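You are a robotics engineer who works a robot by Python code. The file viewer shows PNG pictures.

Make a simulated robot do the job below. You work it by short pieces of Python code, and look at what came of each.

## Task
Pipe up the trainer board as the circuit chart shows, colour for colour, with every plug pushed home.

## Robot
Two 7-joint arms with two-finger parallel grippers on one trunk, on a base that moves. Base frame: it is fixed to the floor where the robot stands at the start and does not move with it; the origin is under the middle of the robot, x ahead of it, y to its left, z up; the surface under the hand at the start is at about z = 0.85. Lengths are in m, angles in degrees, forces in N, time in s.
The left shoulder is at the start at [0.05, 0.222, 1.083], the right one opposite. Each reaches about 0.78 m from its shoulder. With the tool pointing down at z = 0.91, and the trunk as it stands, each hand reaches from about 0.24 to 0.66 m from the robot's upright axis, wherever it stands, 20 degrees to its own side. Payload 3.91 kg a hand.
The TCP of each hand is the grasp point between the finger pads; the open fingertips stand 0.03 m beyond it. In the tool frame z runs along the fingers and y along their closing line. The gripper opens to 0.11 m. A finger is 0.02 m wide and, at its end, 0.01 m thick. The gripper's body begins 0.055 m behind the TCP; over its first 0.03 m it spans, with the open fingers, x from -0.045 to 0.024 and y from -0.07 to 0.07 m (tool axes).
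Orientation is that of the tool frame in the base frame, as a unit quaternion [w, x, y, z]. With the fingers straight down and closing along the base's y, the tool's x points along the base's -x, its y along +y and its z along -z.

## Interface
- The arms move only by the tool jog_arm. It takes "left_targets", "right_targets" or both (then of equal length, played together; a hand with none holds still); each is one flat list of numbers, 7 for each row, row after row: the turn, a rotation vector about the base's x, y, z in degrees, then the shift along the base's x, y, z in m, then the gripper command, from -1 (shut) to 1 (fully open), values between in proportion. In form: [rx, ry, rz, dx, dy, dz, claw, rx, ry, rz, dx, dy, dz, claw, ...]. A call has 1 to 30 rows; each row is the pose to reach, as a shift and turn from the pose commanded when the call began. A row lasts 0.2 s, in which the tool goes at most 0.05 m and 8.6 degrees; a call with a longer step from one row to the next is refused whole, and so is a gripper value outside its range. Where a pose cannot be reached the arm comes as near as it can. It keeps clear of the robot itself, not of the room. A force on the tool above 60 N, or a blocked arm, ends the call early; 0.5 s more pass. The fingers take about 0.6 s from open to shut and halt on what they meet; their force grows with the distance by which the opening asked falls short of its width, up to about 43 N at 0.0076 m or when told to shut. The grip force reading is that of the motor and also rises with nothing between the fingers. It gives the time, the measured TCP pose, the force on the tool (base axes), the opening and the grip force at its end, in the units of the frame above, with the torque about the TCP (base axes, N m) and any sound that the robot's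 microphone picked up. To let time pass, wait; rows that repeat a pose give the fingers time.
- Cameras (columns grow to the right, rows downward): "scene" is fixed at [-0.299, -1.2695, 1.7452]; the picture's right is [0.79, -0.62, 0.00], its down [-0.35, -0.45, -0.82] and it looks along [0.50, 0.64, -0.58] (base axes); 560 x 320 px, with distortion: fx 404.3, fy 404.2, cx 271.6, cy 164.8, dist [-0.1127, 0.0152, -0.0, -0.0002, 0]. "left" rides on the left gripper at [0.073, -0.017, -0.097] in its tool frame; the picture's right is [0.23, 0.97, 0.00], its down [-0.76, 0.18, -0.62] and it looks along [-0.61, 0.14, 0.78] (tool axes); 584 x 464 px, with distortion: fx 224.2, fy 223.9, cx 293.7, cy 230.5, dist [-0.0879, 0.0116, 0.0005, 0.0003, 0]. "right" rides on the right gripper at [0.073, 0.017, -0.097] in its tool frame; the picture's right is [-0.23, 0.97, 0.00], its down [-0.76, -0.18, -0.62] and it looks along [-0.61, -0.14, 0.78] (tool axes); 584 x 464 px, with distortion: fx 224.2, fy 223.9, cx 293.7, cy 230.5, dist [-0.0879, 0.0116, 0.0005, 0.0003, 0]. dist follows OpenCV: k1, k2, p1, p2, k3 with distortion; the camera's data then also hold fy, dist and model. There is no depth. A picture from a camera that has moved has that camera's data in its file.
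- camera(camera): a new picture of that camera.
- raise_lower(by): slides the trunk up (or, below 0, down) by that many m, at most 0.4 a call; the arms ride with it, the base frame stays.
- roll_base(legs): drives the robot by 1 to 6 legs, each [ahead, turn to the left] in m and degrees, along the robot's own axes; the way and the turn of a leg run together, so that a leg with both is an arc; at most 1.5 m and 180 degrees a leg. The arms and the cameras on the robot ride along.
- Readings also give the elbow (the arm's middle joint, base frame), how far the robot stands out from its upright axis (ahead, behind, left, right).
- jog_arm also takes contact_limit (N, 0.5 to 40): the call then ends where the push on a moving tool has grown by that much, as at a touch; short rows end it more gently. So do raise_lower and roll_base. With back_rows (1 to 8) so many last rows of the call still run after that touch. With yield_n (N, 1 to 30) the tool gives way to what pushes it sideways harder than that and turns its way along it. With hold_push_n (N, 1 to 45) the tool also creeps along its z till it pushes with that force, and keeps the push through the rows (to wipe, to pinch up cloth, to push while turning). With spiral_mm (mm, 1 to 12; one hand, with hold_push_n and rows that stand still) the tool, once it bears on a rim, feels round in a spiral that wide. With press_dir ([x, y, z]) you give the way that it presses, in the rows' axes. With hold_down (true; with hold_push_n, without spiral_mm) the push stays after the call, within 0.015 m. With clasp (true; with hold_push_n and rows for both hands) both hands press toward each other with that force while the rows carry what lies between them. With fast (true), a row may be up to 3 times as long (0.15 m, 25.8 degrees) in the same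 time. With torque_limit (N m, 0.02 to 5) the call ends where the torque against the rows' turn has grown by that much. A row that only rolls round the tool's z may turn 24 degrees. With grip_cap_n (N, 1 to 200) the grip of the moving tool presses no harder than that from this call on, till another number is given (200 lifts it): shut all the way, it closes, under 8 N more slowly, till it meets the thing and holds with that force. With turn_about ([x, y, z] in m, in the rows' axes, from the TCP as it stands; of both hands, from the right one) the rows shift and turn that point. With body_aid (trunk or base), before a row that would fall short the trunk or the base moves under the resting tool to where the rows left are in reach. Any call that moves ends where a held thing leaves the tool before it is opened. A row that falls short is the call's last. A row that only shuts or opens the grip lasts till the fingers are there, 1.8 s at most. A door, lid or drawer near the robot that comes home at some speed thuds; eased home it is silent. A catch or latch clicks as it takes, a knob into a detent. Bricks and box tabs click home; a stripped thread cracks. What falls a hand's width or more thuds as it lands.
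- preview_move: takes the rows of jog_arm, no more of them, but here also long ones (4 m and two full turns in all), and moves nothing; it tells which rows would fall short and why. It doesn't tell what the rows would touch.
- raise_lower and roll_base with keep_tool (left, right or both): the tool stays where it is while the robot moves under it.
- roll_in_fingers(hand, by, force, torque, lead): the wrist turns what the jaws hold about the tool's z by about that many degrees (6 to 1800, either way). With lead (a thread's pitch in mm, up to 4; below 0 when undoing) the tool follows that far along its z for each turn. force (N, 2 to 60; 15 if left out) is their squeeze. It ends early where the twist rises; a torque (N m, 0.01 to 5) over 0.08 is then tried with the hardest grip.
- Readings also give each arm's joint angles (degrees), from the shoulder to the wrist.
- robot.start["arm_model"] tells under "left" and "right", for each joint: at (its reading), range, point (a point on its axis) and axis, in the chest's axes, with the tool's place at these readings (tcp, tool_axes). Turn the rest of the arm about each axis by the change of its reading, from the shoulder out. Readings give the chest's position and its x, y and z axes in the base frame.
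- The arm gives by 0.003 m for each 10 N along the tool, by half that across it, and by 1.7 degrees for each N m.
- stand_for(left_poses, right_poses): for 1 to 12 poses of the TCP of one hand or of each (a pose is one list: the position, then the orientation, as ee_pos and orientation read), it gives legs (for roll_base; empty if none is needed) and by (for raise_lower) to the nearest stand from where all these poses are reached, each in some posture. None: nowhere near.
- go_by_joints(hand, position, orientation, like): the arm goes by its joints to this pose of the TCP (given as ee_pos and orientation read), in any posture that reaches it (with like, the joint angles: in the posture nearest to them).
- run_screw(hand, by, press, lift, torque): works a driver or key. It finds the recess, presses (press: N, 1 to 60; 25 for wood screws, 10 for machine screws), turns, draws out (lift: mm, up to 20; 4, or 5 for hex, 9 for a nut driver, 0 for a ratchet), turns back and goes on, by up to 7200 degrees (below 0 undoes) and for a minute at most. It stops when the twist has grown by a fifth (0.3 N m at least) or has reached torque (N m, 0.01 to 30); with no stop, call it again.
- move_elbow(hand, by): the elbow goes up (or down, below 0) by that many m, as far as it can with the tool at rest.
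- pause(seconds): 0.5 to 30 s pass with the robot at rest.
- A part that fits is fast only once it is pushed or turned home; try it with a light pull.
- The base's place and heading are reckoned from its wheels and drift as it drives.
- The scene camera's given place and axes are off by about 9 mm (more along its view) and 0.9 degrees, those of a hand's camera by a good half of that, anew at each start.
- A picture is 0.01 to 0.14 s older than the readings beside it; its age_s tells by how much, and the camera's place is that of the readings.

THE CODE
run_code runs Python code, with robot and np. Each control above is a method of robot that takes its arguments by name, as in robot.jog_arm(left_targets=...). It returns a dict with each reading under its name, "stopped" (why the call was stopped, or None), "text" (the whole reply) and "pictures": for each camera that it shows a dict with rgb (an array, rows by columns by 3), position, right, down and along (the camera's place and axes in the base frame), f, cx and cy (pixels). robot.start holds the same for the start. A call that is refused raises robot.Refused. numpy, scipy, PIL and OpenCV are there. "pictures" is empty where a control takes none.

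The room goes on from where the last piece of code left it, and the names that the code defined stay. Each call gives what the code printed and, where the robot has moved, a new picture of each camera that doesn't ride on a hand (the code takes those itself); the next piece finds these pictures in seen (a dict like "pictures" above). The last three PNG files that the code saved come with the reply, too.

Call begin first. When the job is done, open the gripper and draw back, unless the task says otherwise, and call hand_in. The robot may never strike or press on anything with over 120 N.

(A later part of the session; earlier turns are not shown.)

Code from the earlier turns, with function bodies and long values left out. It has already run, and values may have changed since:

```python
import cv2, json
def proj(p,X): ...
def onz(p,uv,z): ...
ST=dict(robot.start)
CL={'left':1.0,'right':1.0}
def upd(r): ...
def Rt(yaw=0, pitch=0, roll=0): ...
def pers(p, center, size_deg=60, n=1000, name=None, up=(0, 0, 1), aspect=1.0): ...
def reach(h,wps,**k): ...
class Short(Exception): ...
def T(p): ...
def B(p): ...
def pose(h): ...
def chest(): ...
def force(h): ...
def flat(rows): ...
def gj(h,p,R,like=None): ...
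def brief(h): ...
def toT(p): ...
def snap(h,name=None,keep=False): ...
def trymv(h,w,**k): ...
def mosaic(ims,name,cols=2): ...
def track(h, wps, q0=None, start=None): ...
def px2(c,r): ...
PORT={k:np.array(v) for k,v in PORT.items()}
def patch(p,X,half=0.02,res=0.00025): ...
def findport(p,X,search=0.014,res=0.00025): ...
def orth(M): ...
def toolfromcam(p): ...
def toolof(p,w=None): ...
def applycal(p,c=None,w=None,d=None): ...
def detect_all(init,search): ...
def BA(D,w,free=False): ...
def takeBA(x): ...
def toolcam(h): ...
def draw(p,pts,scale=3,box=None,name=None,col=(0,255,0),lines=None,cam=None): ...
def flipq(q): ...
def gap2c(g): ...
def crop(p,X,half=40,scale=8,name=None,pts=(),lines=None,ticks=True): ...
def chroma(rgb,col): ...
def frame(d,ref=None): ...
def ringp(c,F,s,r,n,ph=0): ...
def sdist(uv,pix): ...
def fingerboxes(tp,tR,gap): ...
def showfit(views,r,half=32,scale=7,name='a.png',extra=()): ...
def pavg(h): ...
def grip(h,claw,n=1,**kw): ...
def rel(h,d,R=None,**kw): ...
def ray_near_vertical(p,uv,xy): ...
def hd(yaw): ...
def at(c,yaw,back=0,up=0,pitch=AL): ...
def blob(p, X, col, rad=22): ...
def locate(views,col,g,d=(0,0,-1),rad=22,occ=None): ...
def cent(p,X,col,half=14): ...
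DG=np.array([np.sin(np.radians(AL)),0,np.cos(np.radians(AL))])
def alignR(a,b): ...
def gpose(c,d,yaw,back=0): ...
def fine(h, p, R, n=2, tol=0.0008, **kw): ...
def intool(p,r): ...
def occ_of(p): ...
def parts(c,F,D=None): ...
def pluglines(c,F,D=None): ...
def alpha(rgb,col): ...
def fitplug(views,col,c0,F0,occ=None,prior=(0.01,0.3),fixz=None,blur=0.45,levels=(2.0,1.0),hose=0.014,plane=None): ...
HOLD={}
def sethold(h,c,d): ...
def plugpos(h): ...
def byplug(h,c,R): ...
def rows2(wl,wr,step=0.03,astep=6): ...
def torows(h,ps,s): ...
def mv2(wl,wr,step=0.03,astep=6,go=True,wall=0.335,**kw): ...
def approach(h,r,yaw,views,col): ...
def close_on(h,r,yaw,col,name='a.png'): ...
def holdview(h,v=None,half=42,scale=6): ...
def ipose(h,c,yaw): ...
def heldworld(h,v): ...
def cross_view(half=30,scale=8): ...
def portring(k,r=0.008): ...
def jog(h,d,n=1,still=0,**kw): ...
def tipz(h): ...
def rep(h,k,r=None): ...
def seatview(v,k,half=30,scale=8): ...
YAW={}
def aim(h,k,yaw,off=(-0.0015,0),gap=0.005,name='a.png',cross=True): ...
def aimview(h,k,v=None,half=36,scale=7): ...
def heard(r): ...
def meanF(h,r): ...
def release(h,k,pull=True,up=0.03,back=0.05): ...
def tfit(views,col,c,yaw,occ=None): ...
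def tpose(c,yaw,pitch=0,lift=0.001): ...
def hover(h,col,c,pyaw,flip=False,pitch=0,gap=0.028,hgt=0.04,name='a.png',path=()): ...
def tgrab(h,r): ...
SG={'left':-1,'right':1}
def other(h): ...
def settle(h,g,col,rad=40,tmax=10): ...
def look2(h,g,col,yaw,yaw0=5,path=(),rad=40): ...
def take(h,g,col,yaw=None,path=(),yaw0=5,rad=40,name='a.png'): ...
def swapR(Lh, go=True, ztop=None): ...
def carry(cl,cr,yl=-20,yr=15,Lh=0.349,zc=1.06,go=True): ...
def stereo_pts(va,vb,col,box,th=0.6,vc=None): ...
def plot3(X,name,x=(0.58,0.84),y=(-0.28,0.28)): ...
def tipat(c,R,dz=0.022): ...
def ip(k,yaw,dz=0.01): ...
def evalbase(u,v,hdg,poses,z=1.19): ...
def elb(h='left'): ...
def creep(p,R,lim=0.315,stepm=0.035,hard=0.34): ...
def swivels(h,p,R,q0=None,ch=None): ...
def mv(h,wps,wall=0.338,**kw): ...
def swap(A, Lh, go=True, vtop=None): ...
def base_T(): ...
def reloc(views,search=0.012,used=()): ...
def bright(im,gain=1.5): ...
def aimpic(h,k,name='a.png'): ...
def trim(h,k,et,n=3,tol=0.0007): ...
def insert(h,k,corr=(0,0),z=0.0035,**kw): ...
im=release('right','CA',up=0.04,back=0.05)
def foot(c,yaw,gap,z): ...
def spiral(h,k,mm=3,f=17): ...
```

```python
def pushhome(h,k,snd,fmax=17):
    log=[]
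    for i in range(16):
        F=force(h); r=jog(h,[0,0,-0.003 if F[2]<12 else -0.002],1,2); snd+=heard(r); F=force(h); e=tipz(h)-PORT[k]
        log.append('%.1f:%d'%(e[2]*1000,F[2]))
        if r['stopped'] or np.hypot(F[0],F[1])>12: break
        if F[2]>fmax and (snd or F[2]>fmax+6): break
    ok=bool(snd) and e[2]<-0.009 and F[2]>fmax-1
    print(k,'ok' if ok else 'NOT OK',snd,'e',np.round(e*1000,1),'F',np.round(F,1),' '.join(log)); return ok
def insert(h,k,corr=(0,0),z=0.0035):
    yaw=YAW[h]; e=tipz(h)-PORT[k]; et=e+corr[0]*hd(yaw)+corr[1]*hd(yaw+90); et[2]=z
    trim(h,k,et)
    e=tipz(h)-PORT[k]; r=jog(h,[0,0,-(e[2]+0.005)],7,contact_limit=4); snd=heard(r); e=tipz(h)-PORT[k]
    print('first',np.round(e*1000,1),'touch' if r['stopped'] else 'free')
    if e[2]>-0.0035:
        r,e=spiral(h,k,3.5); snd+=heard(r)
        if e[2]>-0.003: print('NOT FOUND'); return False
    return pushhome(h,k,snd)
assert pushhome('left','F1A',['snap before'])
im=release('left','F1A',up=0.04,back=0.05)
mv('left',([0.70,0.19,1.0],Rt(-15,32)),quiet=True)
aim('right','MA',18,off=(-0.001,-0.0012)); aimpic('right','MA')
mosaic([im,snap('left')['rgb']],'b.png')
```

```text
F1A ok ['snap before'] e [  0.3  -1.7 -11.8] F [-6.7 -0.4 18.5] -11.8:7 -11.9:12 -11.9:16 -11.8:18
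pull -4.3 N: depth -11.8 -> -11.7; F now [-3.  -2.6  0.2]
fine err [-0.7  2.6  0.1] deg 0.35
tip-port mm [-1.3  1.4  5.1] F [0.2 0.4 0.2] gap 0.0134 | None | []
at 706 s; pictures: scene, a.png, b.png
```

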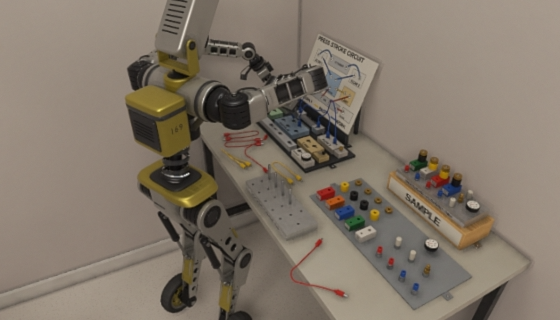

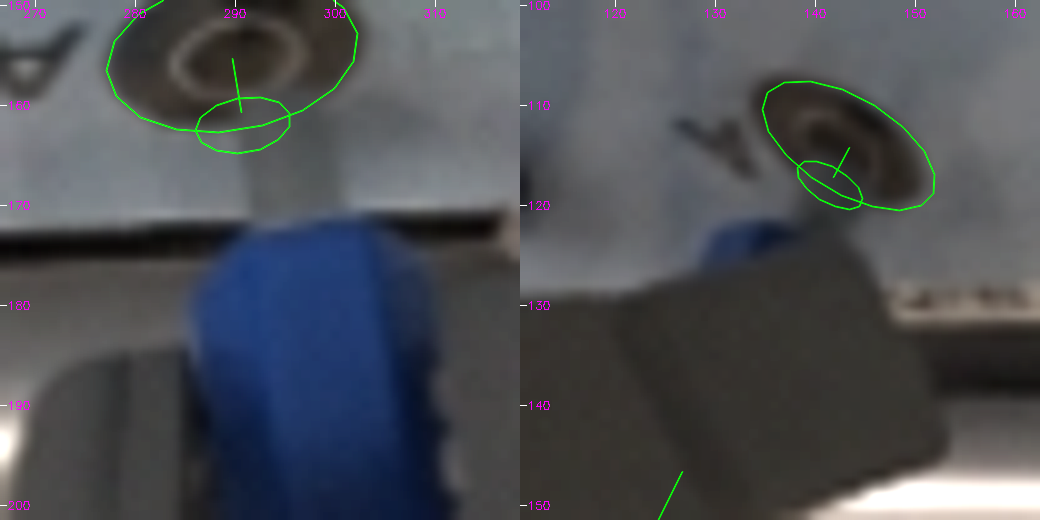

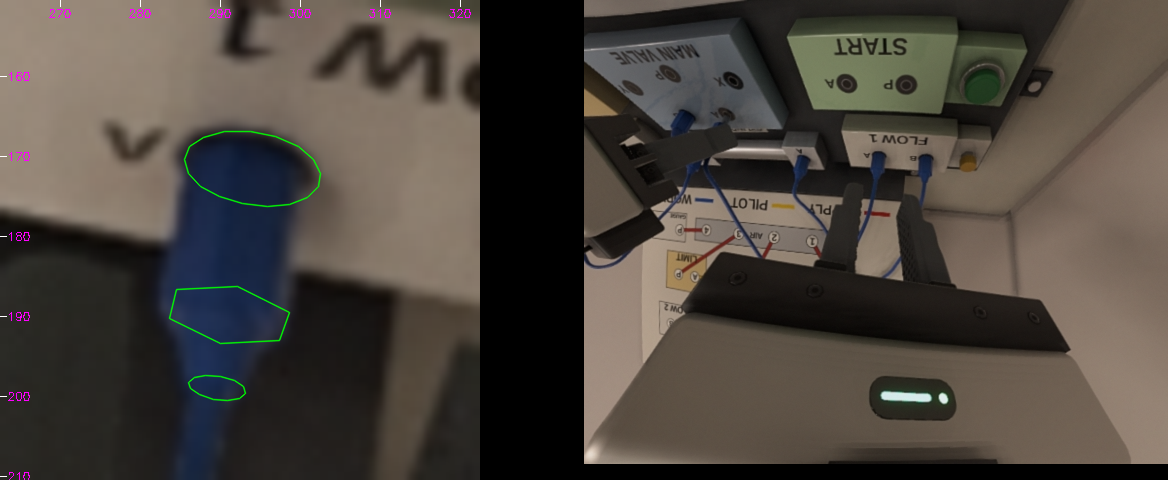

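```python
assert insert('right','MA',(-0.0015,-0.0021))
im=release('right','MA',up=0.04,back=0.05)
mv('right',([0.63,-0.06,1.04],Rt(25,25)),quiet=True)
mv('left',([0.66,0.13,1.05],Rt(-10,25)),quiet=True)
vl=snap('left'); vr=snap('right'); mosaic([vl['rgb'][:330],vr['rgb'][:330],cv2.resize(im,(330,330))],'a.png',3)
```

```text
trim e [-2.8 -2.3  4.5] target [-2.1 -1.   3.5]
first [-1.5 -0.3 -2.1] touch
['the right tool went since the first touch: [-0.0006, 0.0001, -0.0063]', 'heard: snap', 'stopped in row 3 (right hand): it sank and bears again, or is held from two sides; the commanded pose is now the measured one']
tip-port mm [ -1.8  -1.6 -10.7] F [-1.2 -2.4  2.3] gap 0.0131 | stopped in row 3 (right hand): it sank and bears again, or is held from two sides; the commanded pose is now the measured one | ['heard: snap']
MA ok ['heard: snap'] e [ -1.8  -1.1 -10.3] F [-4.8 -6.8 18. ] -10.3:8 -10.3:11 -10.3:18
pull -4.1 N: depth -10.3 -> -10.1; F now [-3.9 -2.1  6. ]
at 724 s; pictures: scene, a.png
```

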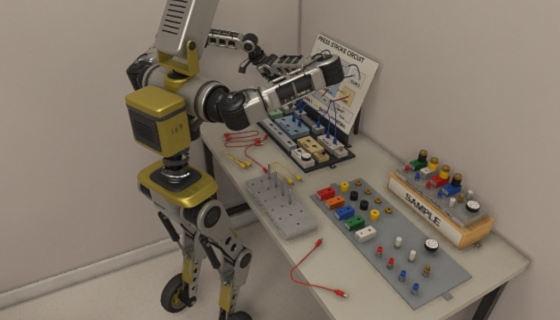

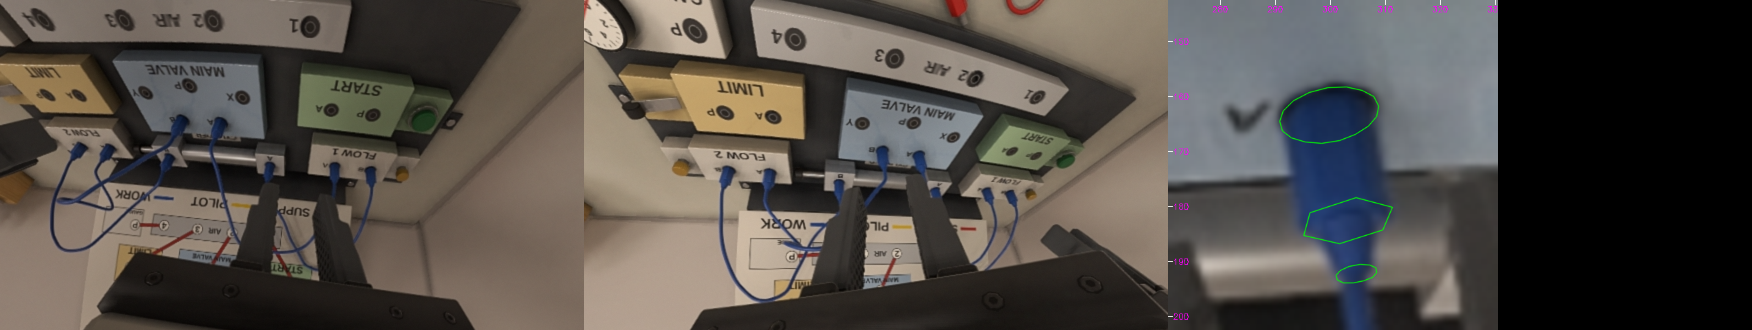

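```python
def home():
    mv2([([0.62,0.08,1.12],Rt(-10,25))],[([0.63,-0.12,1.12],Rt(25,25))])
    (u,v),hg=base_T()
    r=upd(robot.roll_base(legs=[[0,-hg],[0.126-u,0]])); print(r['stopped'],base_T())
    mv2([([0.60,0.03,1.08],Rt(-35,25))],[([0.60,-0.30,1.08],Rt(0,15))])
home()
r=hover('right','y',(0.550,-0.312),-87,path=[([0.56,-0.31,1.02],Rt(-85,0))])
```

```text
rows 4 left elbow v 0.290
left p [0.6225 0.0802 1.1233] z [ 0.42 -0.07 -0.91] y [0.18 0.98 0.  ] F [0.  0.  0.2] gap 0.026 gf 0.1 J [112, 25, -100, 96, 95, -68, 37] elb [0.33 0.28 1.3 ] stop None
right p [ 0.6298 -0.1207  1.1195] z [ 0.38  0.18 -0.91] y [-0.42  0.91  0.  ] F [ 0.4 -0.5 -1. ] gap 0.0262 gf 0.1 J [122, 49, -105, 124, 88, -79, 75] elb [ 0.57 -0.44  1.3 ] stop None
None (array([ 0.12191594, -0.1462581 ]), -0.29999999999999893)
rows 6 left elbow v 0.304
left p [0.6    0.0287 1.0833] z [ 0.34 -0.24 -0.91] y [0.58 0.82 0.  ] F [-0.1 -0.6  0. ] gap 0.026 gf 0.0 J [109, 54, -102, 111, 92, -66, 23] elb [0.36 0.31 1.25] stop None
right p [ 0.5997 -0.3021  1.0814] z [ 0.26  0.01 -0.96] y [-0.    1.    0.01] F [ 0.3  0.2 -0.7] gap 0.0262 gf 0.1 J [113, 40, -106, 105, 93, -77, 64] elb [ 0.4  -0.55  1.29] stop None
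right p [ 0.5495 -0.3122  0.922 ] z [-0.01 -0.   -1.  ] y [ 1.    0.06 -0.01] F [ 0.1 -1.1 -0.8] gap 0.0284 gf 0.1 J [100, 38, -118, 104, 93, -67, 150] elb [ 0.42 -0.54  1.23] stop None
table plug [ 0.5514 -0.3077  0.8567] yaw -85.2 err 0.092
at 734 s; pictures: scene, a.png
```

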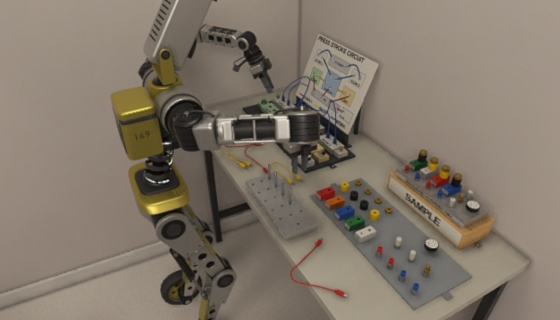

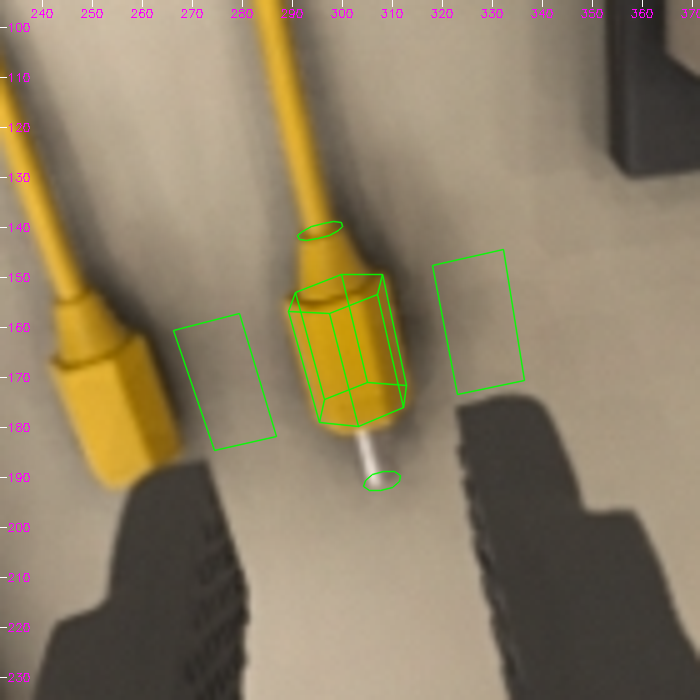

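```python
assert tgrab('right',r)
def lift_station(z=1.32,yaw0=None):
    c=plugpos('right'); _,R=pose('right'); y0=np.degrees(np.arctan2(-R[1,0],-R[0,0])) if yaw0 is None else yaw0
    f=lambda t:y0+(25-y0)*t
    cx=np.array([np.clip(c[0],0.52,0.56),c[1]])
    w=[byplug('right',[c[0],c[1],0.95],Rt(f(0),0)),byplug('right',[(c[0]+cx[0])/2,c[1],1.08],Rt(f(0.3),12)),byplug('right',[cx[0],c[1]*0.8-0.03,1.19],Rt(f(0.6),35)),byplug('right',[0.575,c[1]*0.5-0.07,z-0.03],Rt(f(0.85),55)),byplug('right',[0.59,-0.14,z],Rt(25,68))]
    mv('right',w,step=0.02,astep=5)
lift_station()
g=plugpos('right')+[-0.012,-0.002,-0.297]
take('left',g,'y')
```

```text
fine err [1.8 0.7 0.2] deg 0.50
down [-0.3  0.8 -0.4] True
right p [ 0.553  -0.3073  0.8821] z [ 0.01  0.   -1.  ] y [1.   0.08 0.01] F [-0.2 -1.4  0.2] gap 0.0131 gf 43.1 J [96, 36, -121, 102, 88, -62, 150] elb [ 0.42 -0.53  1.21] stop None
hold right [-0.0008  0.      0.0255] alpha -89.9
right p [ 0.5675 -0.1532  1.3305] z [ 0.84  0.39 -0.38] y [-0.42  0.91  0.  ] F [ 0.4 -0.3  0.5] gap 0.0131 gf 42.6 J [133, 32, -91, 116, 69, -63, 74] elb [ 0.36 -0.51  1.37] stop None
settled after 4 px 261 238 s 0.21
plug [ 0.574  -0.1607  1.0373] d [ 0.02   0.018 -1.   ] tilt 1.5 err 0.363
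guess off [ -3. -16.  13.]
Traceback (most recent call last):
  File "code120", line 11, in <module>
    take('left',g,'y')
    ~~~~^^^^^^^^^^^^^^
  File "code57", line 25, in take
    mosaic([draw(v,[g,r['c']],1.3) for v in vs],name); raise Exception('poor fit')
                                                       ^^^^^^^^^^^^^^^^^^^^^^^^^^^
Exception: poor fit
at 753 s; pictures: scene, a.png
```

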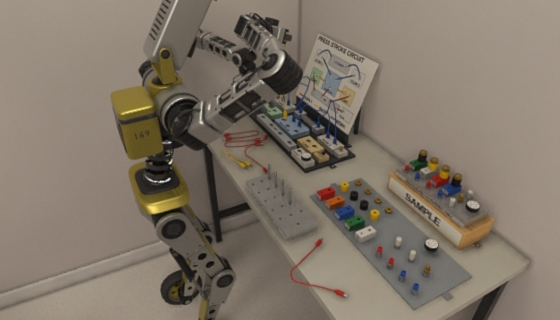

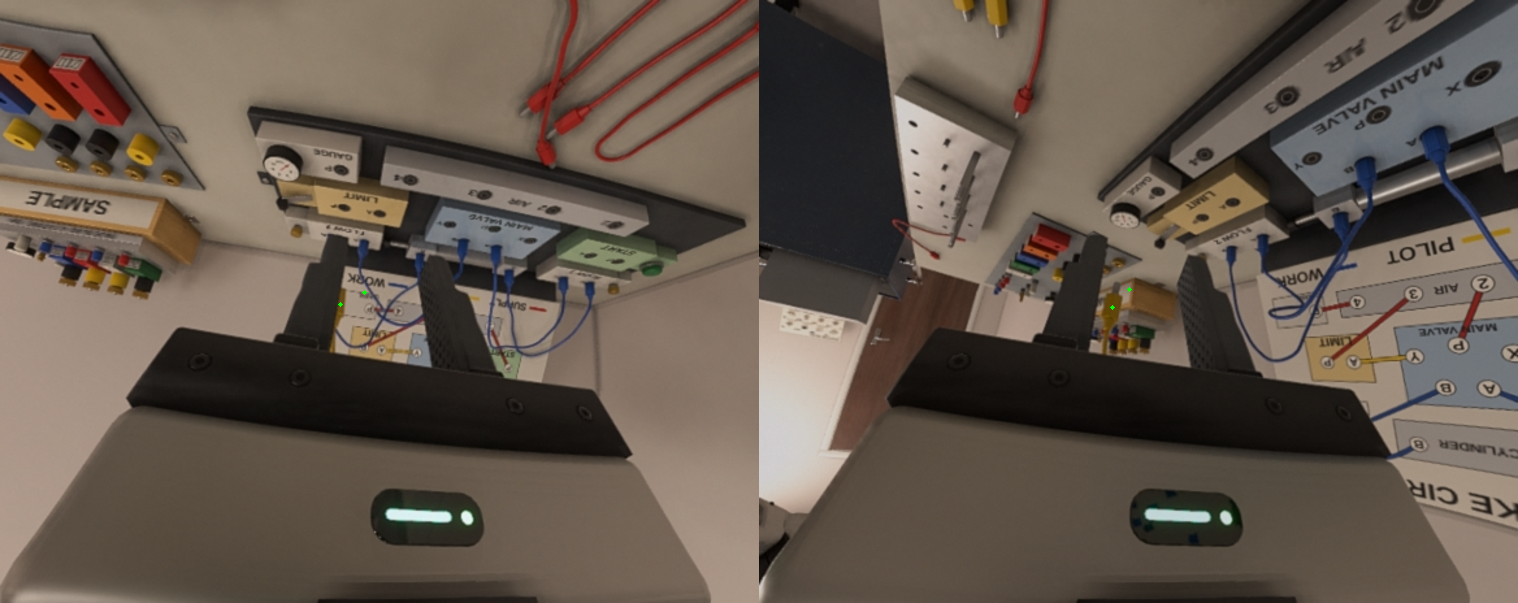

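```python
def look2(h,g,col,yaw,yaw0=5,path=(),rad=40):
    s=SG[h]; CL[h]=gap2c(0.09)
    mv(h,list(path)+[at(g,s*35,0.10,0.005),at(g,s*yaw0,0.075,0.005,36)],quiet=True); v2=settle(h,g,col,rad)
    mv(h,[at(g,s*35,0.10,0.005),at(g,yaw,0.075,0.005)],quiet=True); upd(robot.pause(seconds=0.5)); v3=snap(h)
    r=locate([v2,v3],col,g,rad=rad); print('guess off',np.round((r['c']-g)*1000)); CL[h]=gap2c(0.04)
    return r,[v2,v3]
g=np.array([0.574,-0.162,1.036])
r,vs=look2('left',g,'y',-70,rad=18)
ims=[crop(p,r['c'],30,7,lines=pluglines(r['c'],r['F'])) for p in vs]
for p in vs:
    q=dict(p); q['rgb']=np.repeat((alpha(p['rgb'],'y')*255).astype(np.uint8)[...,None],3,2); ims.append(crop(q,r['c'],30,7))
    u=np.round(proj(p,r['c'])[0]).astype(int); print(np.round(chroma(p['rgb'],'y')[u[1],u[0]-20:u[0]+21:2],2))
mosaic(ims,'a.png',4)
```

```text
settled after 3 px 281 229 s 0.63
plug [ 0.5744 -0.1612  1.0359] d [ 0.098 -0.105 -0.99 ] tilt 8.2 err 0.111
guess off [ 0.  1. -0.]
[-0.01  0.04  0.07  0.08  0.07  0.07  0.07  0.19  0.41  0.44  0.41  0.41
  0.36  0.32  0.18  0.08  0.08  0.01 -0.06  0.04  0.07]
[0.08 0.08 0.09 0.09 0.11 0.15 0.2  0.33 0.39 0.41 0.39 0.38 0.38 0.29
 0.11 0.08 0.08 0.08 0.09 0.16 0.21]
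at 760 s; pictures: scene, a.png
```

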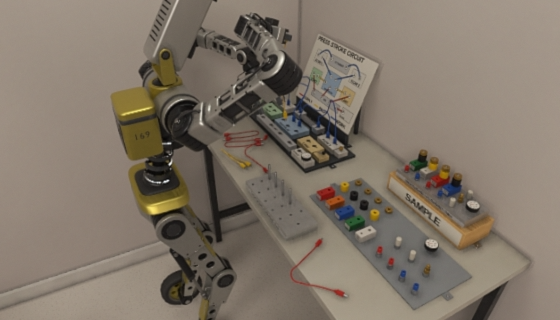

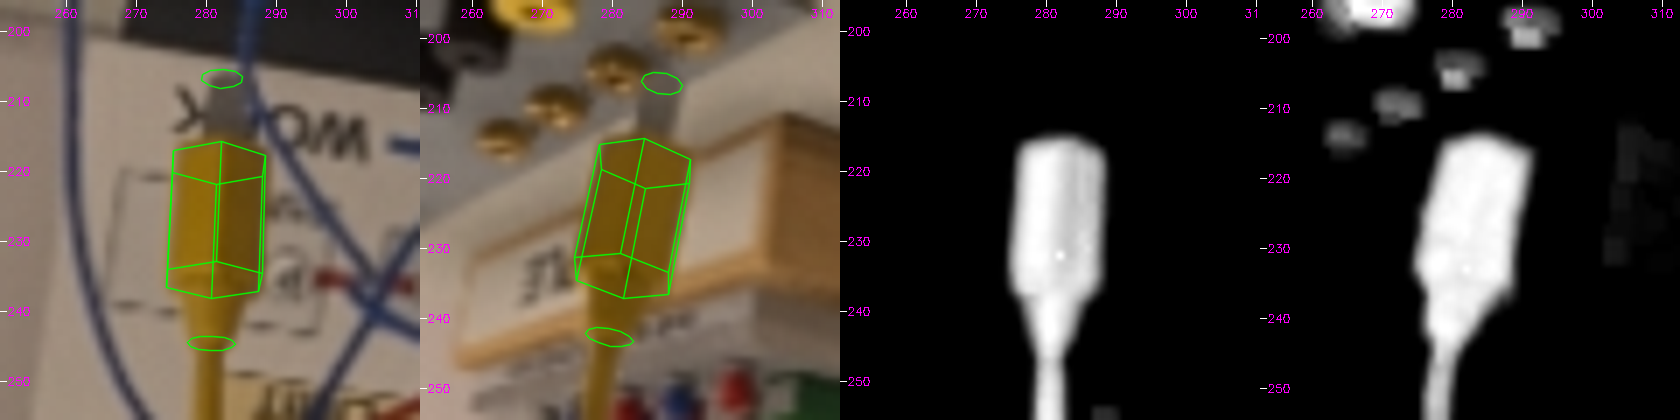

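```python
def finish_take(h,r,vs,yaw,col,name='a.png'):
    r2,vs=approach(h,r,yaw,vs,col)
    ims=[crop(p,r2['c'],32,6,lines=pluglines(r2['c'],r2['F'])) for p in vs]
    if r2['err']>0.2 or np.linalg.norm(r2['c']-r['c'])>0.0025:
        mosaic(ims,name,3); globals()['LAST']=(r2,vs); raise Exception('plug moved')
    im=close_on(h,r2,yaw,col); mosaic(ims+[cv2.resize(im,(384,384))],name,4)
    assert 0.012<ST[h+'_finger_gap']<0.0152
def take(h,g,col,yaw=None,path=(),yaw0=5,rad=40,name='a.png'):
    yaw=SG[h]*68 if yaw is None else yaw
    r,vs=look2(h,g,col,yaw,yaw0,path,rad)
    if r['err']>0.19 and np.linalg.norm(r['c']-g)<0.05:
        r,vs=look2(h,r['c'],col,yaw,yaw0,(),18)
    if r['err']>0.19 or np.linalg.norm(r['c']-g)>0.05:
        mosaic([draw(v,[g,r['c']],1.3) for v in vs],name); raise Exception('poor fit')
    finish_take(h,r,vs,yaw,col,name)
finish_take('left',r,vs,-70,'y')
swap('right',0.287,go=False)
```

```text
fine err [ 1.3 -1.3  0.3] deg 0.25
moved [ 0.7 -0.1  1.4] d [ 0.102 -0.117 -0.988] err 0.168 in tool [[0.0054, 0.0, 0.0239], [0.5652, -0.0036, 0.825]]
fine err [ 1.4 -0.8 -0.4] deg 0.41
left p [ 0.5705 -0.1487  1.0584] z [ 0.27 -0.63 -0.73] y [0.94 0.34 0.05] F [ 0.4 -0.3  0.6] gap 0.0131 gf 43.3 J [102, 37, -103, 112, 89, -39, 7] elb [0.42 0.24 1.24] stop None
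hold left [0.0054 0.     0.0243] alpha 34.7
span 0.191..0.267 end 0.210; rows 23 left elbow v 0.245
at 765 s; pictures: scene, a.png
```

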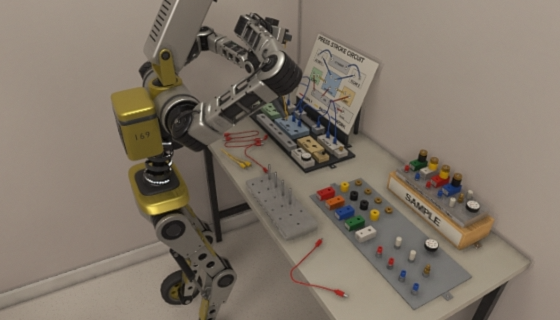

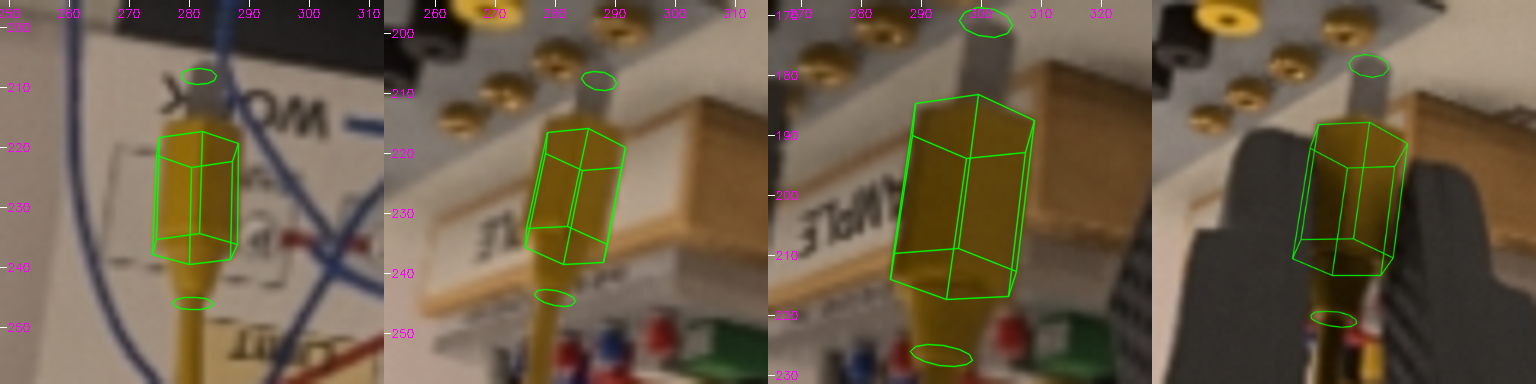

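```python
g=swap('right',0.287)
take('right',g,'y',yaw=62)
```

```text
span 0.191..0.267 end 0.210; rows 23 left elbow v 0.245
left p [ 0.5768 -0.0663  1.2374] z [ 0.07 -0.37 -0.93] y [0.98 0.18 0.  ] F [ 0.1  0.5 -1.1] gap 0.0131 gf 42.9 J [120, 34, -91, 87, 123, -86, -21] elb [0.4  0.22 1.32] stop None
right p [ 0.582  -0.2018  1.0768] z [-0.02  0.09 -1.  ] y [ 0.99  0.17 -0.  ] F [ 0.1 -0.3  0.2] gap 0.0131 gf 43.4 J [108, 24, -102, 90, 110, -82, 144] elb [ 0.44 -0.47  1.28] stop None
right p [ 0.5819 -0.2017  1.0768] z [-0.02  0.09 -1.  ] y [ 0.99  0.17 -0.  ] F [ 0.3 -0.5  0.7] gap 0.0406 gf 0.2 J [108, 24, -102, 90, 110, -82, 144] elb [ 0.44 -0.47  1.28] stop None
settled after 7 px 309 245 s 0.61
plug [ 0.6031 -0.1178  1.0197] d [ 0.09  -0.111 -0.99 ] tilt 8.2 err 0.111
guess off [20. -2. 15.]
fine err [ 0.2 -0.2 -0.3] deg 0.19
moved [-1.1 -0.3 -0.9] d [ 0.093 -0.118 -0.989] err 0.145 in tool [[0.0061, 0.0011, 0.0252], [0.5795, -0.0068, 0.815]]
fine err [ 0.5  0.4 -0.2] deg 0.13
right p [ 0.5958 -0.1249  1.0431] z [ 0.35  0.41 -0.85] y [-0.88  0.46 -0.14] F [ 0.5 -0.5  0.9] gap 0.0113 gf 42.9 J [104, 24, -104, 104, 82, -52, 20] elb [ 0.45 -0.47  1.26] stop None
hold right [0.0053 0.     0.0251] alpha 34.9
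Traceback (most recent call last):
  File "code123", line 3, in <module>
    take('right',g,'y',yaw=62)
    ~~~~^^^^^^^^^^^^^^^^^^^^^^
  File "code122", line 16, in take
    finish_take(h,r,vs,yaw,col,name)
    ~~~~~~~~~~~^^^^^^^^^^^^^^^^^^^^^
  File "code122", line 8, in finish_take
    assert 0.012<ST[h+'_finger_gap']<0.0152
           ^^^^^^^^^^^^^^^^^^^^^^^^^^^^^^^^
AssertionError
at 789 s; pictures: scene, a.png
```

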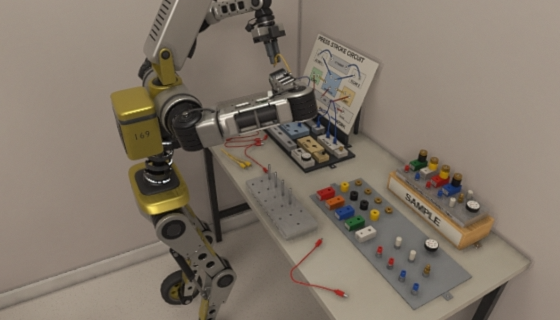

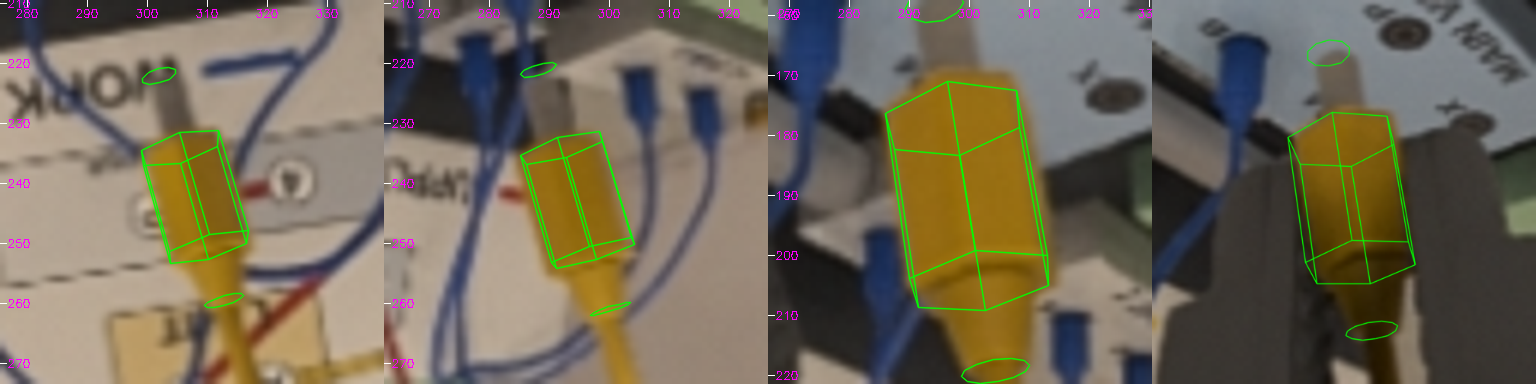

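```python
grip('right',gap2c(0.02),2); upd(robot.pause(seconds=1)); a=holdview('right'); grip('right',-1,3)
mosaic([a,holdview('right')],'a.png')
```

```text
right p [ 0.5958 -0.1249  1.043 ] z [ 0.35  0.41 -0.85] y [-0.88  0.46 -0.14] F [ 0.  -0.1 -0.3] gap 0.0197 gf 0.0 J [104, 24, -104, 104, 82, -52, 20] elb [ 0.45 -0.47  1.26] stop None
right p [ 0.5958 -0.1249  1.043 ] z [ 0.35  0.41 -0.85] y [-0.88  0.46 -0.14] F [-0.6 -0.1  0.2] gap 0.0118 gf 42.9 J [104, 24, -104, 104, 82, -52, 20] elb [ 0.45 -0.47  1.26] stop None
at 792 s; pictures: scene, a.png
```

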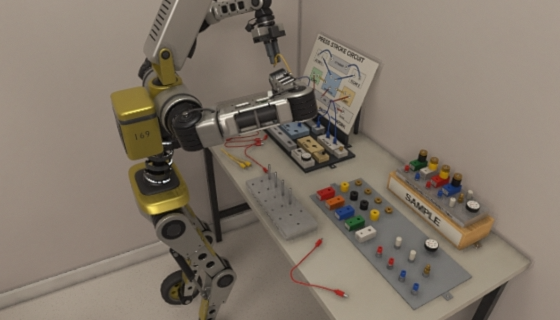

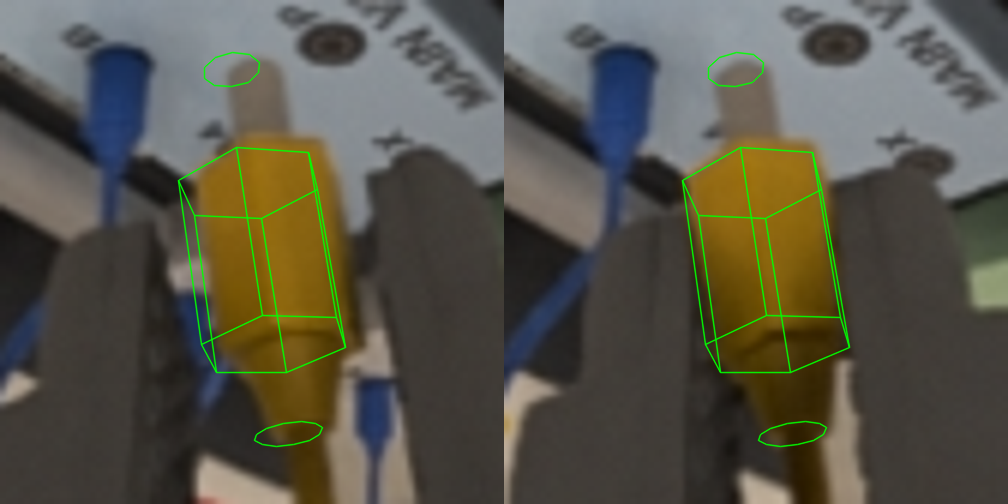

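```python
grip('right',gap2c(0.021),2); p,R=pose('right'); a0,_=pavg('right')
jog('right',R@np.array([0.0012,0.0008,0.002]),1,2); upd(robot.pause(seconds=0.7)); a1,_=pavg('right'); grip('right',-1,3)
print(R.T@(a1-a0)); sethold('right',HOLD['right'][0]-np.array([0.0012,0,0.002]),DG)
mosaic([holdview('right')],'a.png',1)
```

```text
right p [ 0.5958 -0.1249  1.043 ] z [ 0.35  0.41 -0.85] y [-0.88  0.46 -0.14] F [-0.5 -0.5  0.1] gap 0.021 gf 0.1 J [104, 24, -104, 104, 82, -52, 20] elb [ 0.45 -0.47  1.26] stop None
right p [ 0.595  -0.1249  1.0411] z [ 0.35  0.41 -0.85] y [-0.88  0.46 -0.14] F [-0.2  0.3 -0.8] gap 0.0116 gf 43.1 J [103, 24, -104, 104, 82, -51, 20] elb [ 0.45 -0.47  1.25] stop None
[0.00147771 0.00023139 0.00133617]
hold right [0.0041 0.     0.0231] alpha 35.0
at 795 s; pictures: scene, a.png
```

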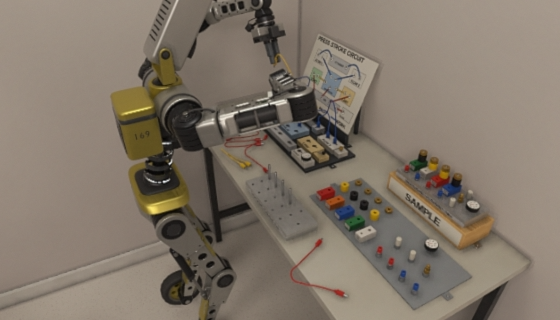

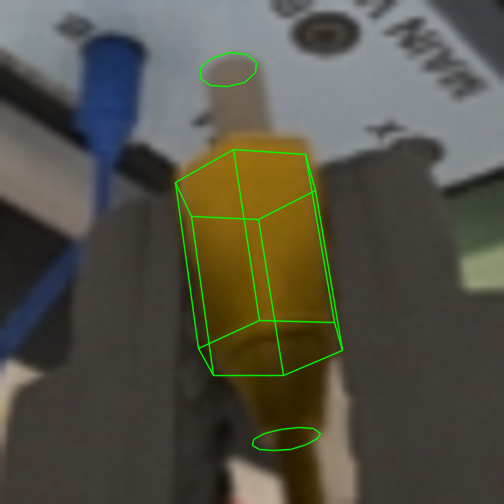

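```python
mv2([ipose('left',[0.59,-0.035,1.15],-62),ipose('left',[0.62,-0.02,1.06],-35),ipose('left',[0.66,-0.015,1.02],-25)],[ipose('right',[0.60,-0.175,1.04],55),ipose('right',[0.62,-0.195,1.06],35),ipose('right',[0.66,-0.19,1.02],25)])
vl=snap('left'); vr=snap('right'); reloc([vl,vr])
mosaic(cross_view(24,9),'a.png'); mosaic([vl['rgb'][:330],vr['rgb'][:330]],'b.png')
```

```text
span 0.167..0.188 end 0.175; rows 11 left elbow v 0.297
left p [ 0.6513 -0.0098  1.0399] z [ 0.51 -0.24 -0.82] y [ 0.42  0.91 -0.  ] F [-0.5  0.7  0.5] gap 0.013 gf 42.8 J [107, 44, -111, 107, 75, -51, 46] elb [0.39 0.27 1.25] stop None
right p [ 0.6529 -0.1939  1.039 ] z [ 0.52  0.24 -0.82] y [-0.42  0.91 -0.  ] F [-0.6 -0.  -1. ] gap 0.0116 gf 42.6 J [104, 29, -107, 102, 71, -55, 56] elb [ 0.44 -0.5   1.25] stop None
n 19 of 19 shift mm [0.1 0.3] turn -0.23 rms 1.72
at 798 s; pictures: scene, a.png, b.png
```

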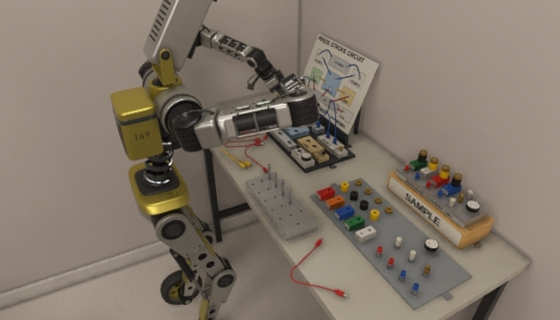

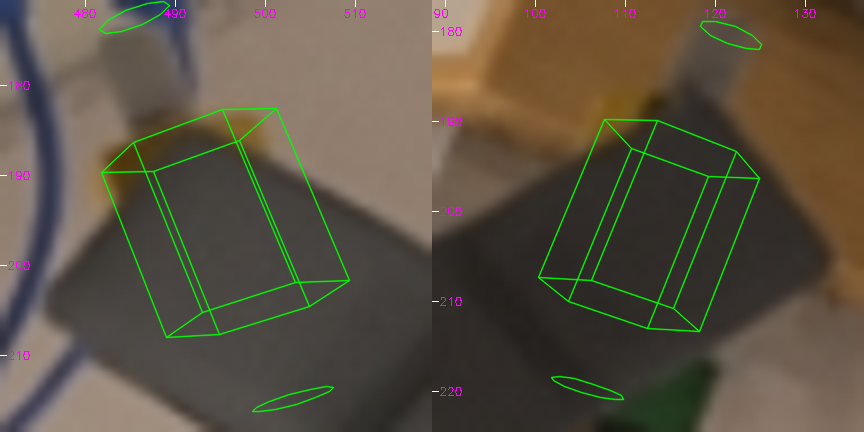

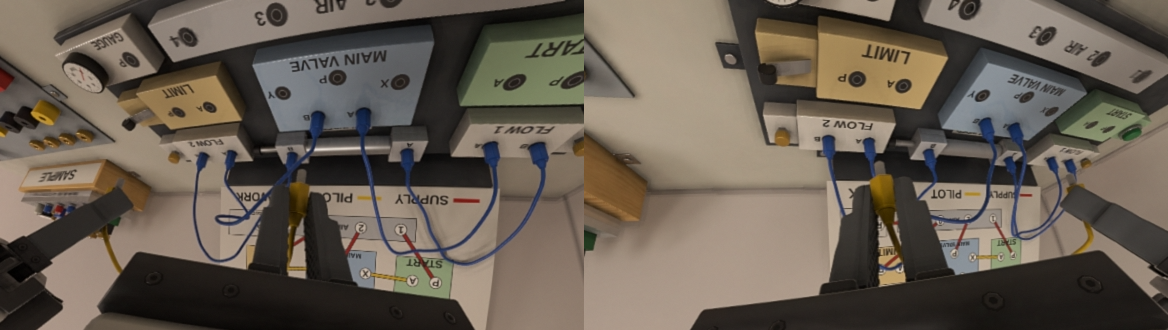

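```python
mv2([ipose('left',[0.686,-0.05,0.95],-20)],[ipose('right',[0.69,-0.22,0.965],22)])
aim('left','MY',-20,off=(-0.0005,-0.0003)); aimpic('left','MY')
```

```text
span 0.171..0.174 end 0.171; rows 3 left elbow v 0.255
left p [ 0.6755 -0.0477  0.976 ] z [ 0.53 -0.19 -0.82] y [0.34 0.94 0.01] F [ 0.8 -0.8 -0.1] gap 0.013 gf 42.7 J [99, 33, -113, 98, 64, -49, 59] elb [0.43 0.22 1.22] stop None
right p [ 0.6792 -0.2254  0.9856] z [ 0.53  0.22 -0.82] y [-0.38  0.93  0.  ] F [-0.5  0.  -0.6] gap 0.0116 gf 43.1 J [98, 31, -109, 96, 66, -50, 56] elb [ 0.44 -0.51  1.22] stop None
fine err [-0.4  0.2 -0.8] deg 0.30
tip-port mm [-1.2  0.1  4.2] F [-0.3  0.4  0. ] gap 0.013 | None | []
at 800 s; pictures: scene, a.png
```

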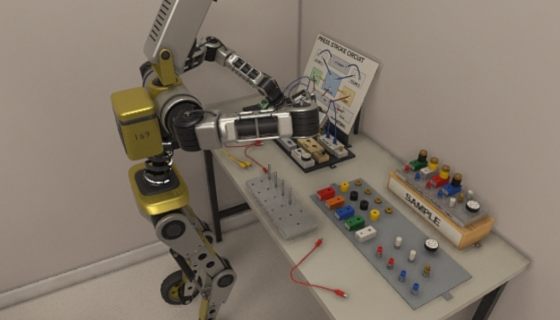

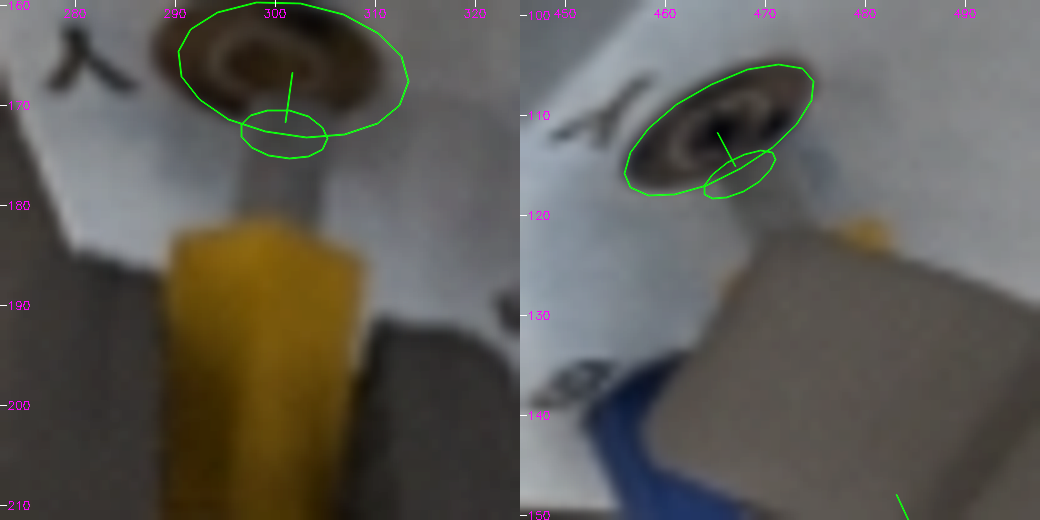

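```python
assert insert('left','MY',(0.0005,-0.002))
im=release('left','MY',up=0.035,back=0.05)
mv('left',([0.64,0.03,0.99],Rt(-30,33)),quiet=True)
aim('right','LA',15,off=(0,-0.0008)); aimpic('right','LA')
mosaic([im,snap('left')['rgb']],'b.png')
```

```text
trim e [-1.1 -1.7  3.7] target [-1.4 -1.9  3.5]
first [-1.5 -1.2 -2.6] touch
['the left tool went since the first touch: [-0.0007, 0.0, -0.0074]', 'heard: snap', 'stopped in row 3 (left hand): it sank and bears again, or is held from two sides; the commanded pose is now the measured one']
tip-port mm [ -2.   -1.2 -12.4] F [-1.7  1.   2.7] gap 0.0124 | stopped in row 3 (left hand): it sank and bears again, or is held from two sides; the commanded pose is now the measured one | ['heard: snap']
MY ok ['heard: snap'] e [ -1.4  -1.4 -11.9] F [-6.4  5.3 21.2] -11.4:6 -11.9:10 -12.0:15 -11.9:21
pull -4.5 N: depth -11.9 -> -11.7; F now [-4.1  2.5  0.3]
fine err [0.7 0.5 0.5] deg 0.42
tip-port mm [ 0.8 -0.5  5.4] F [0.1 1.1 0.7] gap 0.0115 | None | []
at 820 s; pictures: scene, a.png, b.png
```

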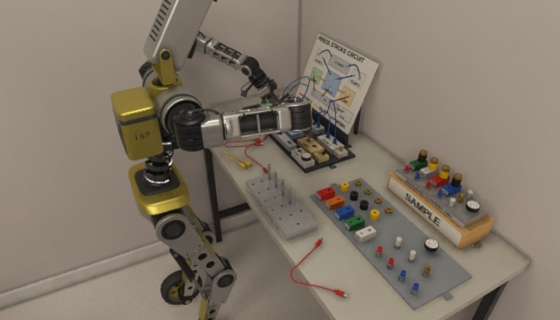

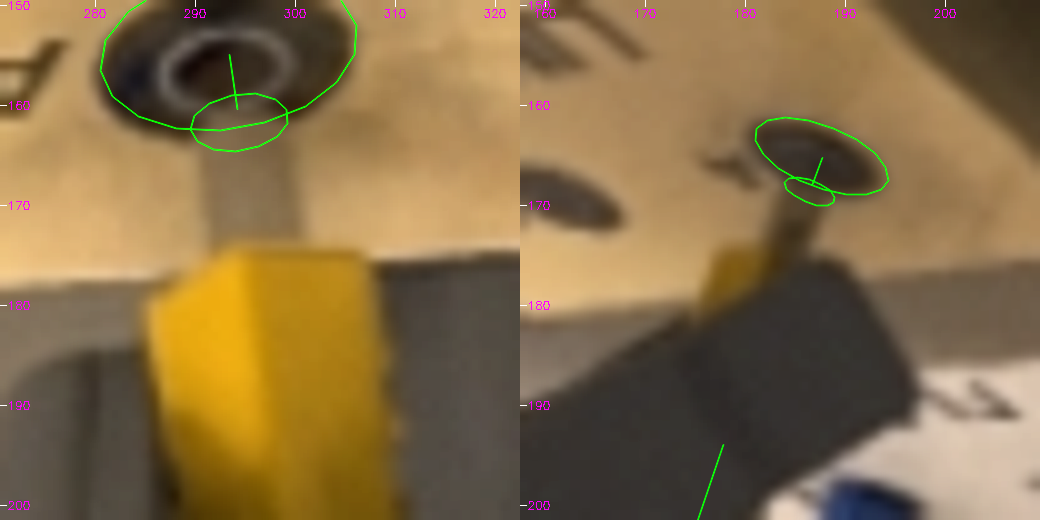

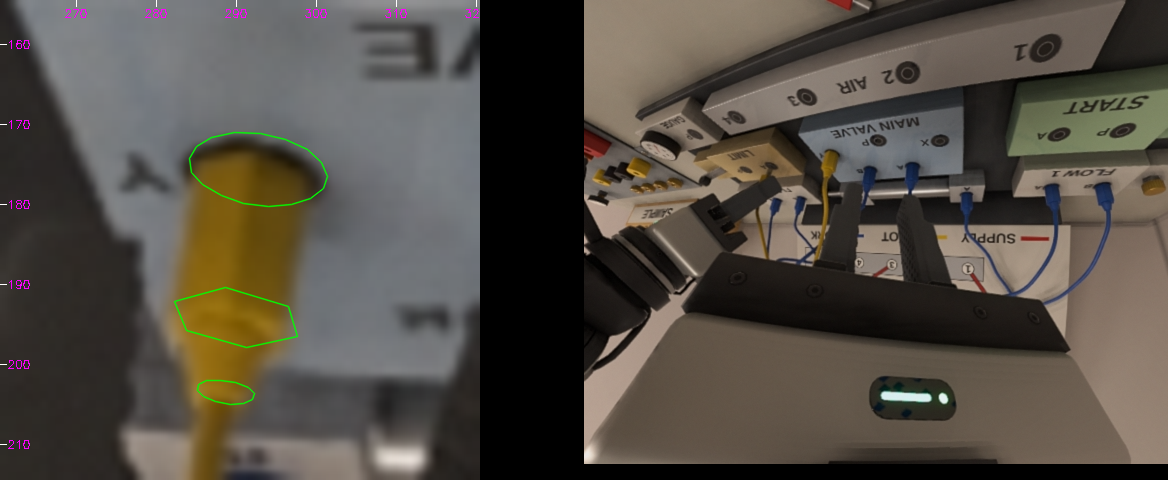

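```python
assert insert('right','LA',(0.0002,-0.0004))
im=release('right','LA',up=0.035,back=0.05)
mv('right',([0.60,-0.20,1.02],Rt(15,25)),quiet=True)
vr=snap('right'); mosaic([im,vr['rgb']],'b.png')
mv('left',([0.60,0.04,1.08],Rt(-35,25)),quiet=True)
r=hover('right','y',(0.426,-0.138),-70,path=[([0.48,-0.16,1.02],Rt(-50,5))])
```

```text
trim e [ 1.  -1.5  4.3] target [ 1.1 -0.9  3.5]
first [ 1.9 -2.  -0.2] touch
['the right tool went since the first touch: [-0.0013, 0.0002, -0.0112]', 'heard: snap', 'stopped in row 3 (right hand): it sank and bears again, or is held from two sides; the commanded pose is now the measured one']
tip-port mm [  0.1  -1.2 -11.7] F [-2.3  0.4  2.1] gap 0.0115 | stopped in row 3 (right hand): it sank and bears again, or is held from two sides; the commanded pose is now the measured one | ['heard: snap']
LA ok ['heard: snap'] e [  1.1  -1.7 -11.4] F [-2.6 -1.7 18.6] -11.3:7 -11.7:12 -11.4:16 -11.4:18
pull -5.9 N: depth -11.4 -> -11.6; F now [-3.6 -1.1  1.6]
right p [ 0.4258 -0.1382  0.9194] z [ 0. -0. -1.] y [ 0.94  0.33 -0.  ] F [0.4 0.2 0.2] gap 0.0281 gf 0.1 J [88, 13, -104, 114, 82, -78, 173] elb [ 0.46 -0.42  1.17] stop None
table plug [ 0.427  -0.1398  0.8567] yaw -70.5 err 0.087
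at 842 s; pictures: scene, b.png, a.png
```

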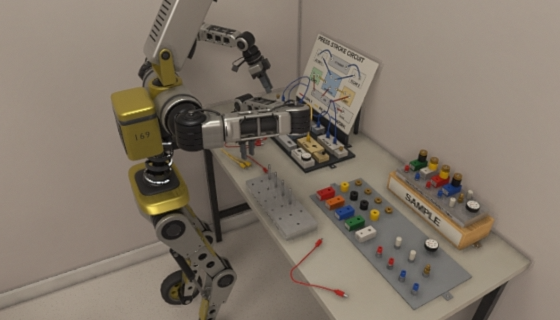

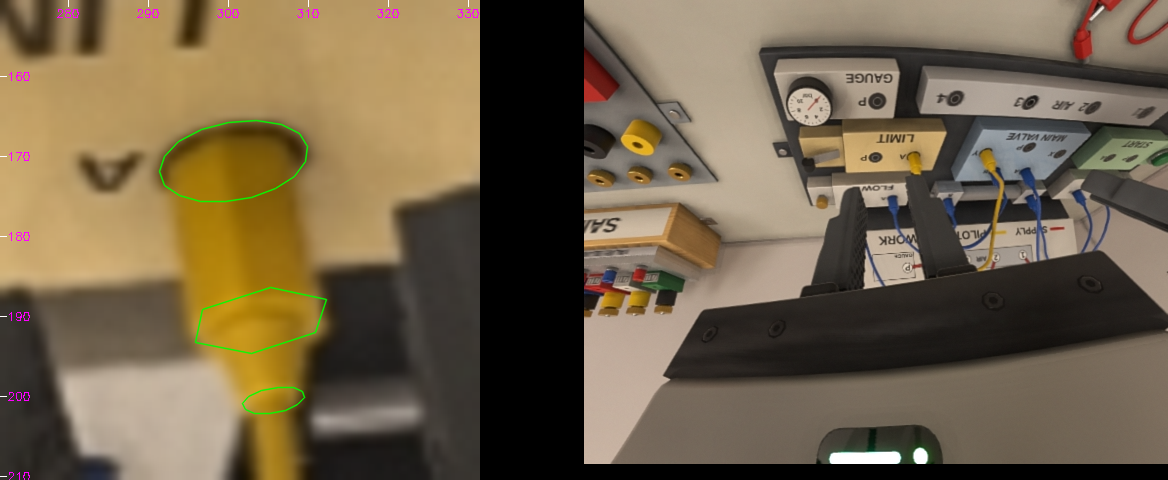

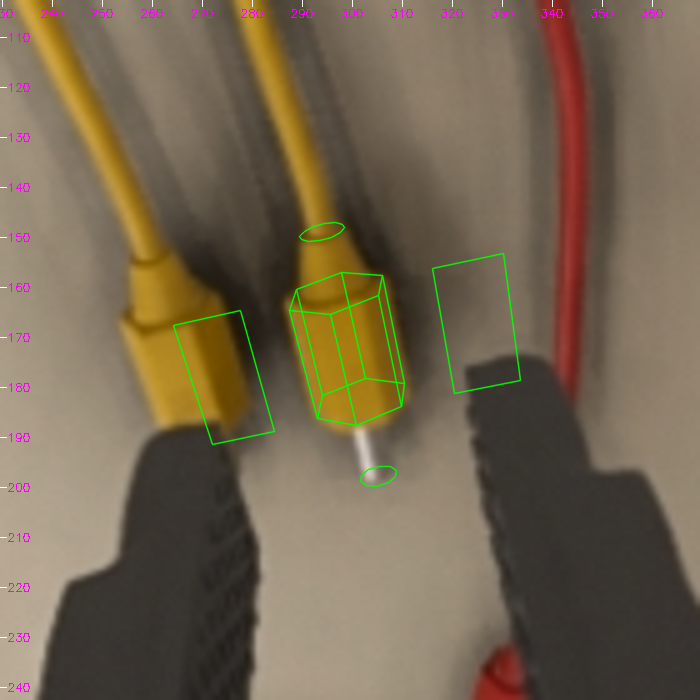

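```python
v=snap('right')
ch=onz(v,[(288.5,133)],0.856)[0]; print(ch)
p,R=tpose(ch,-58,0); CL['right']=gap2c(0.013)
mv('right',(p+[0,0,0.03],R)); fine('right',p+[0,0,0.018],R,n=2)
v=snap('right'); crop(v,ch,60,6,'a.png',pts=[ch],lines=foot(ch,-58,0.013,0.853));
```

```text
[ 0.41597197 -0.11232505  0.856     ]
right p [ 0.4173 -0.1119  0.9107] z [ 0.   -0.01 -1.  ] y [ 0.85  0.53 -0.  ] F [-0.1 -0.9  0.5] gap 0.0132 gf 0.0 J [86, 7, -104, 111, 81, -78, 163] elb [ 0.47 -0.39  1.17] stop None
fine err [0.3 0.4 0. ] deg 0.29
at 844 s; pictures: scene, a.png
```

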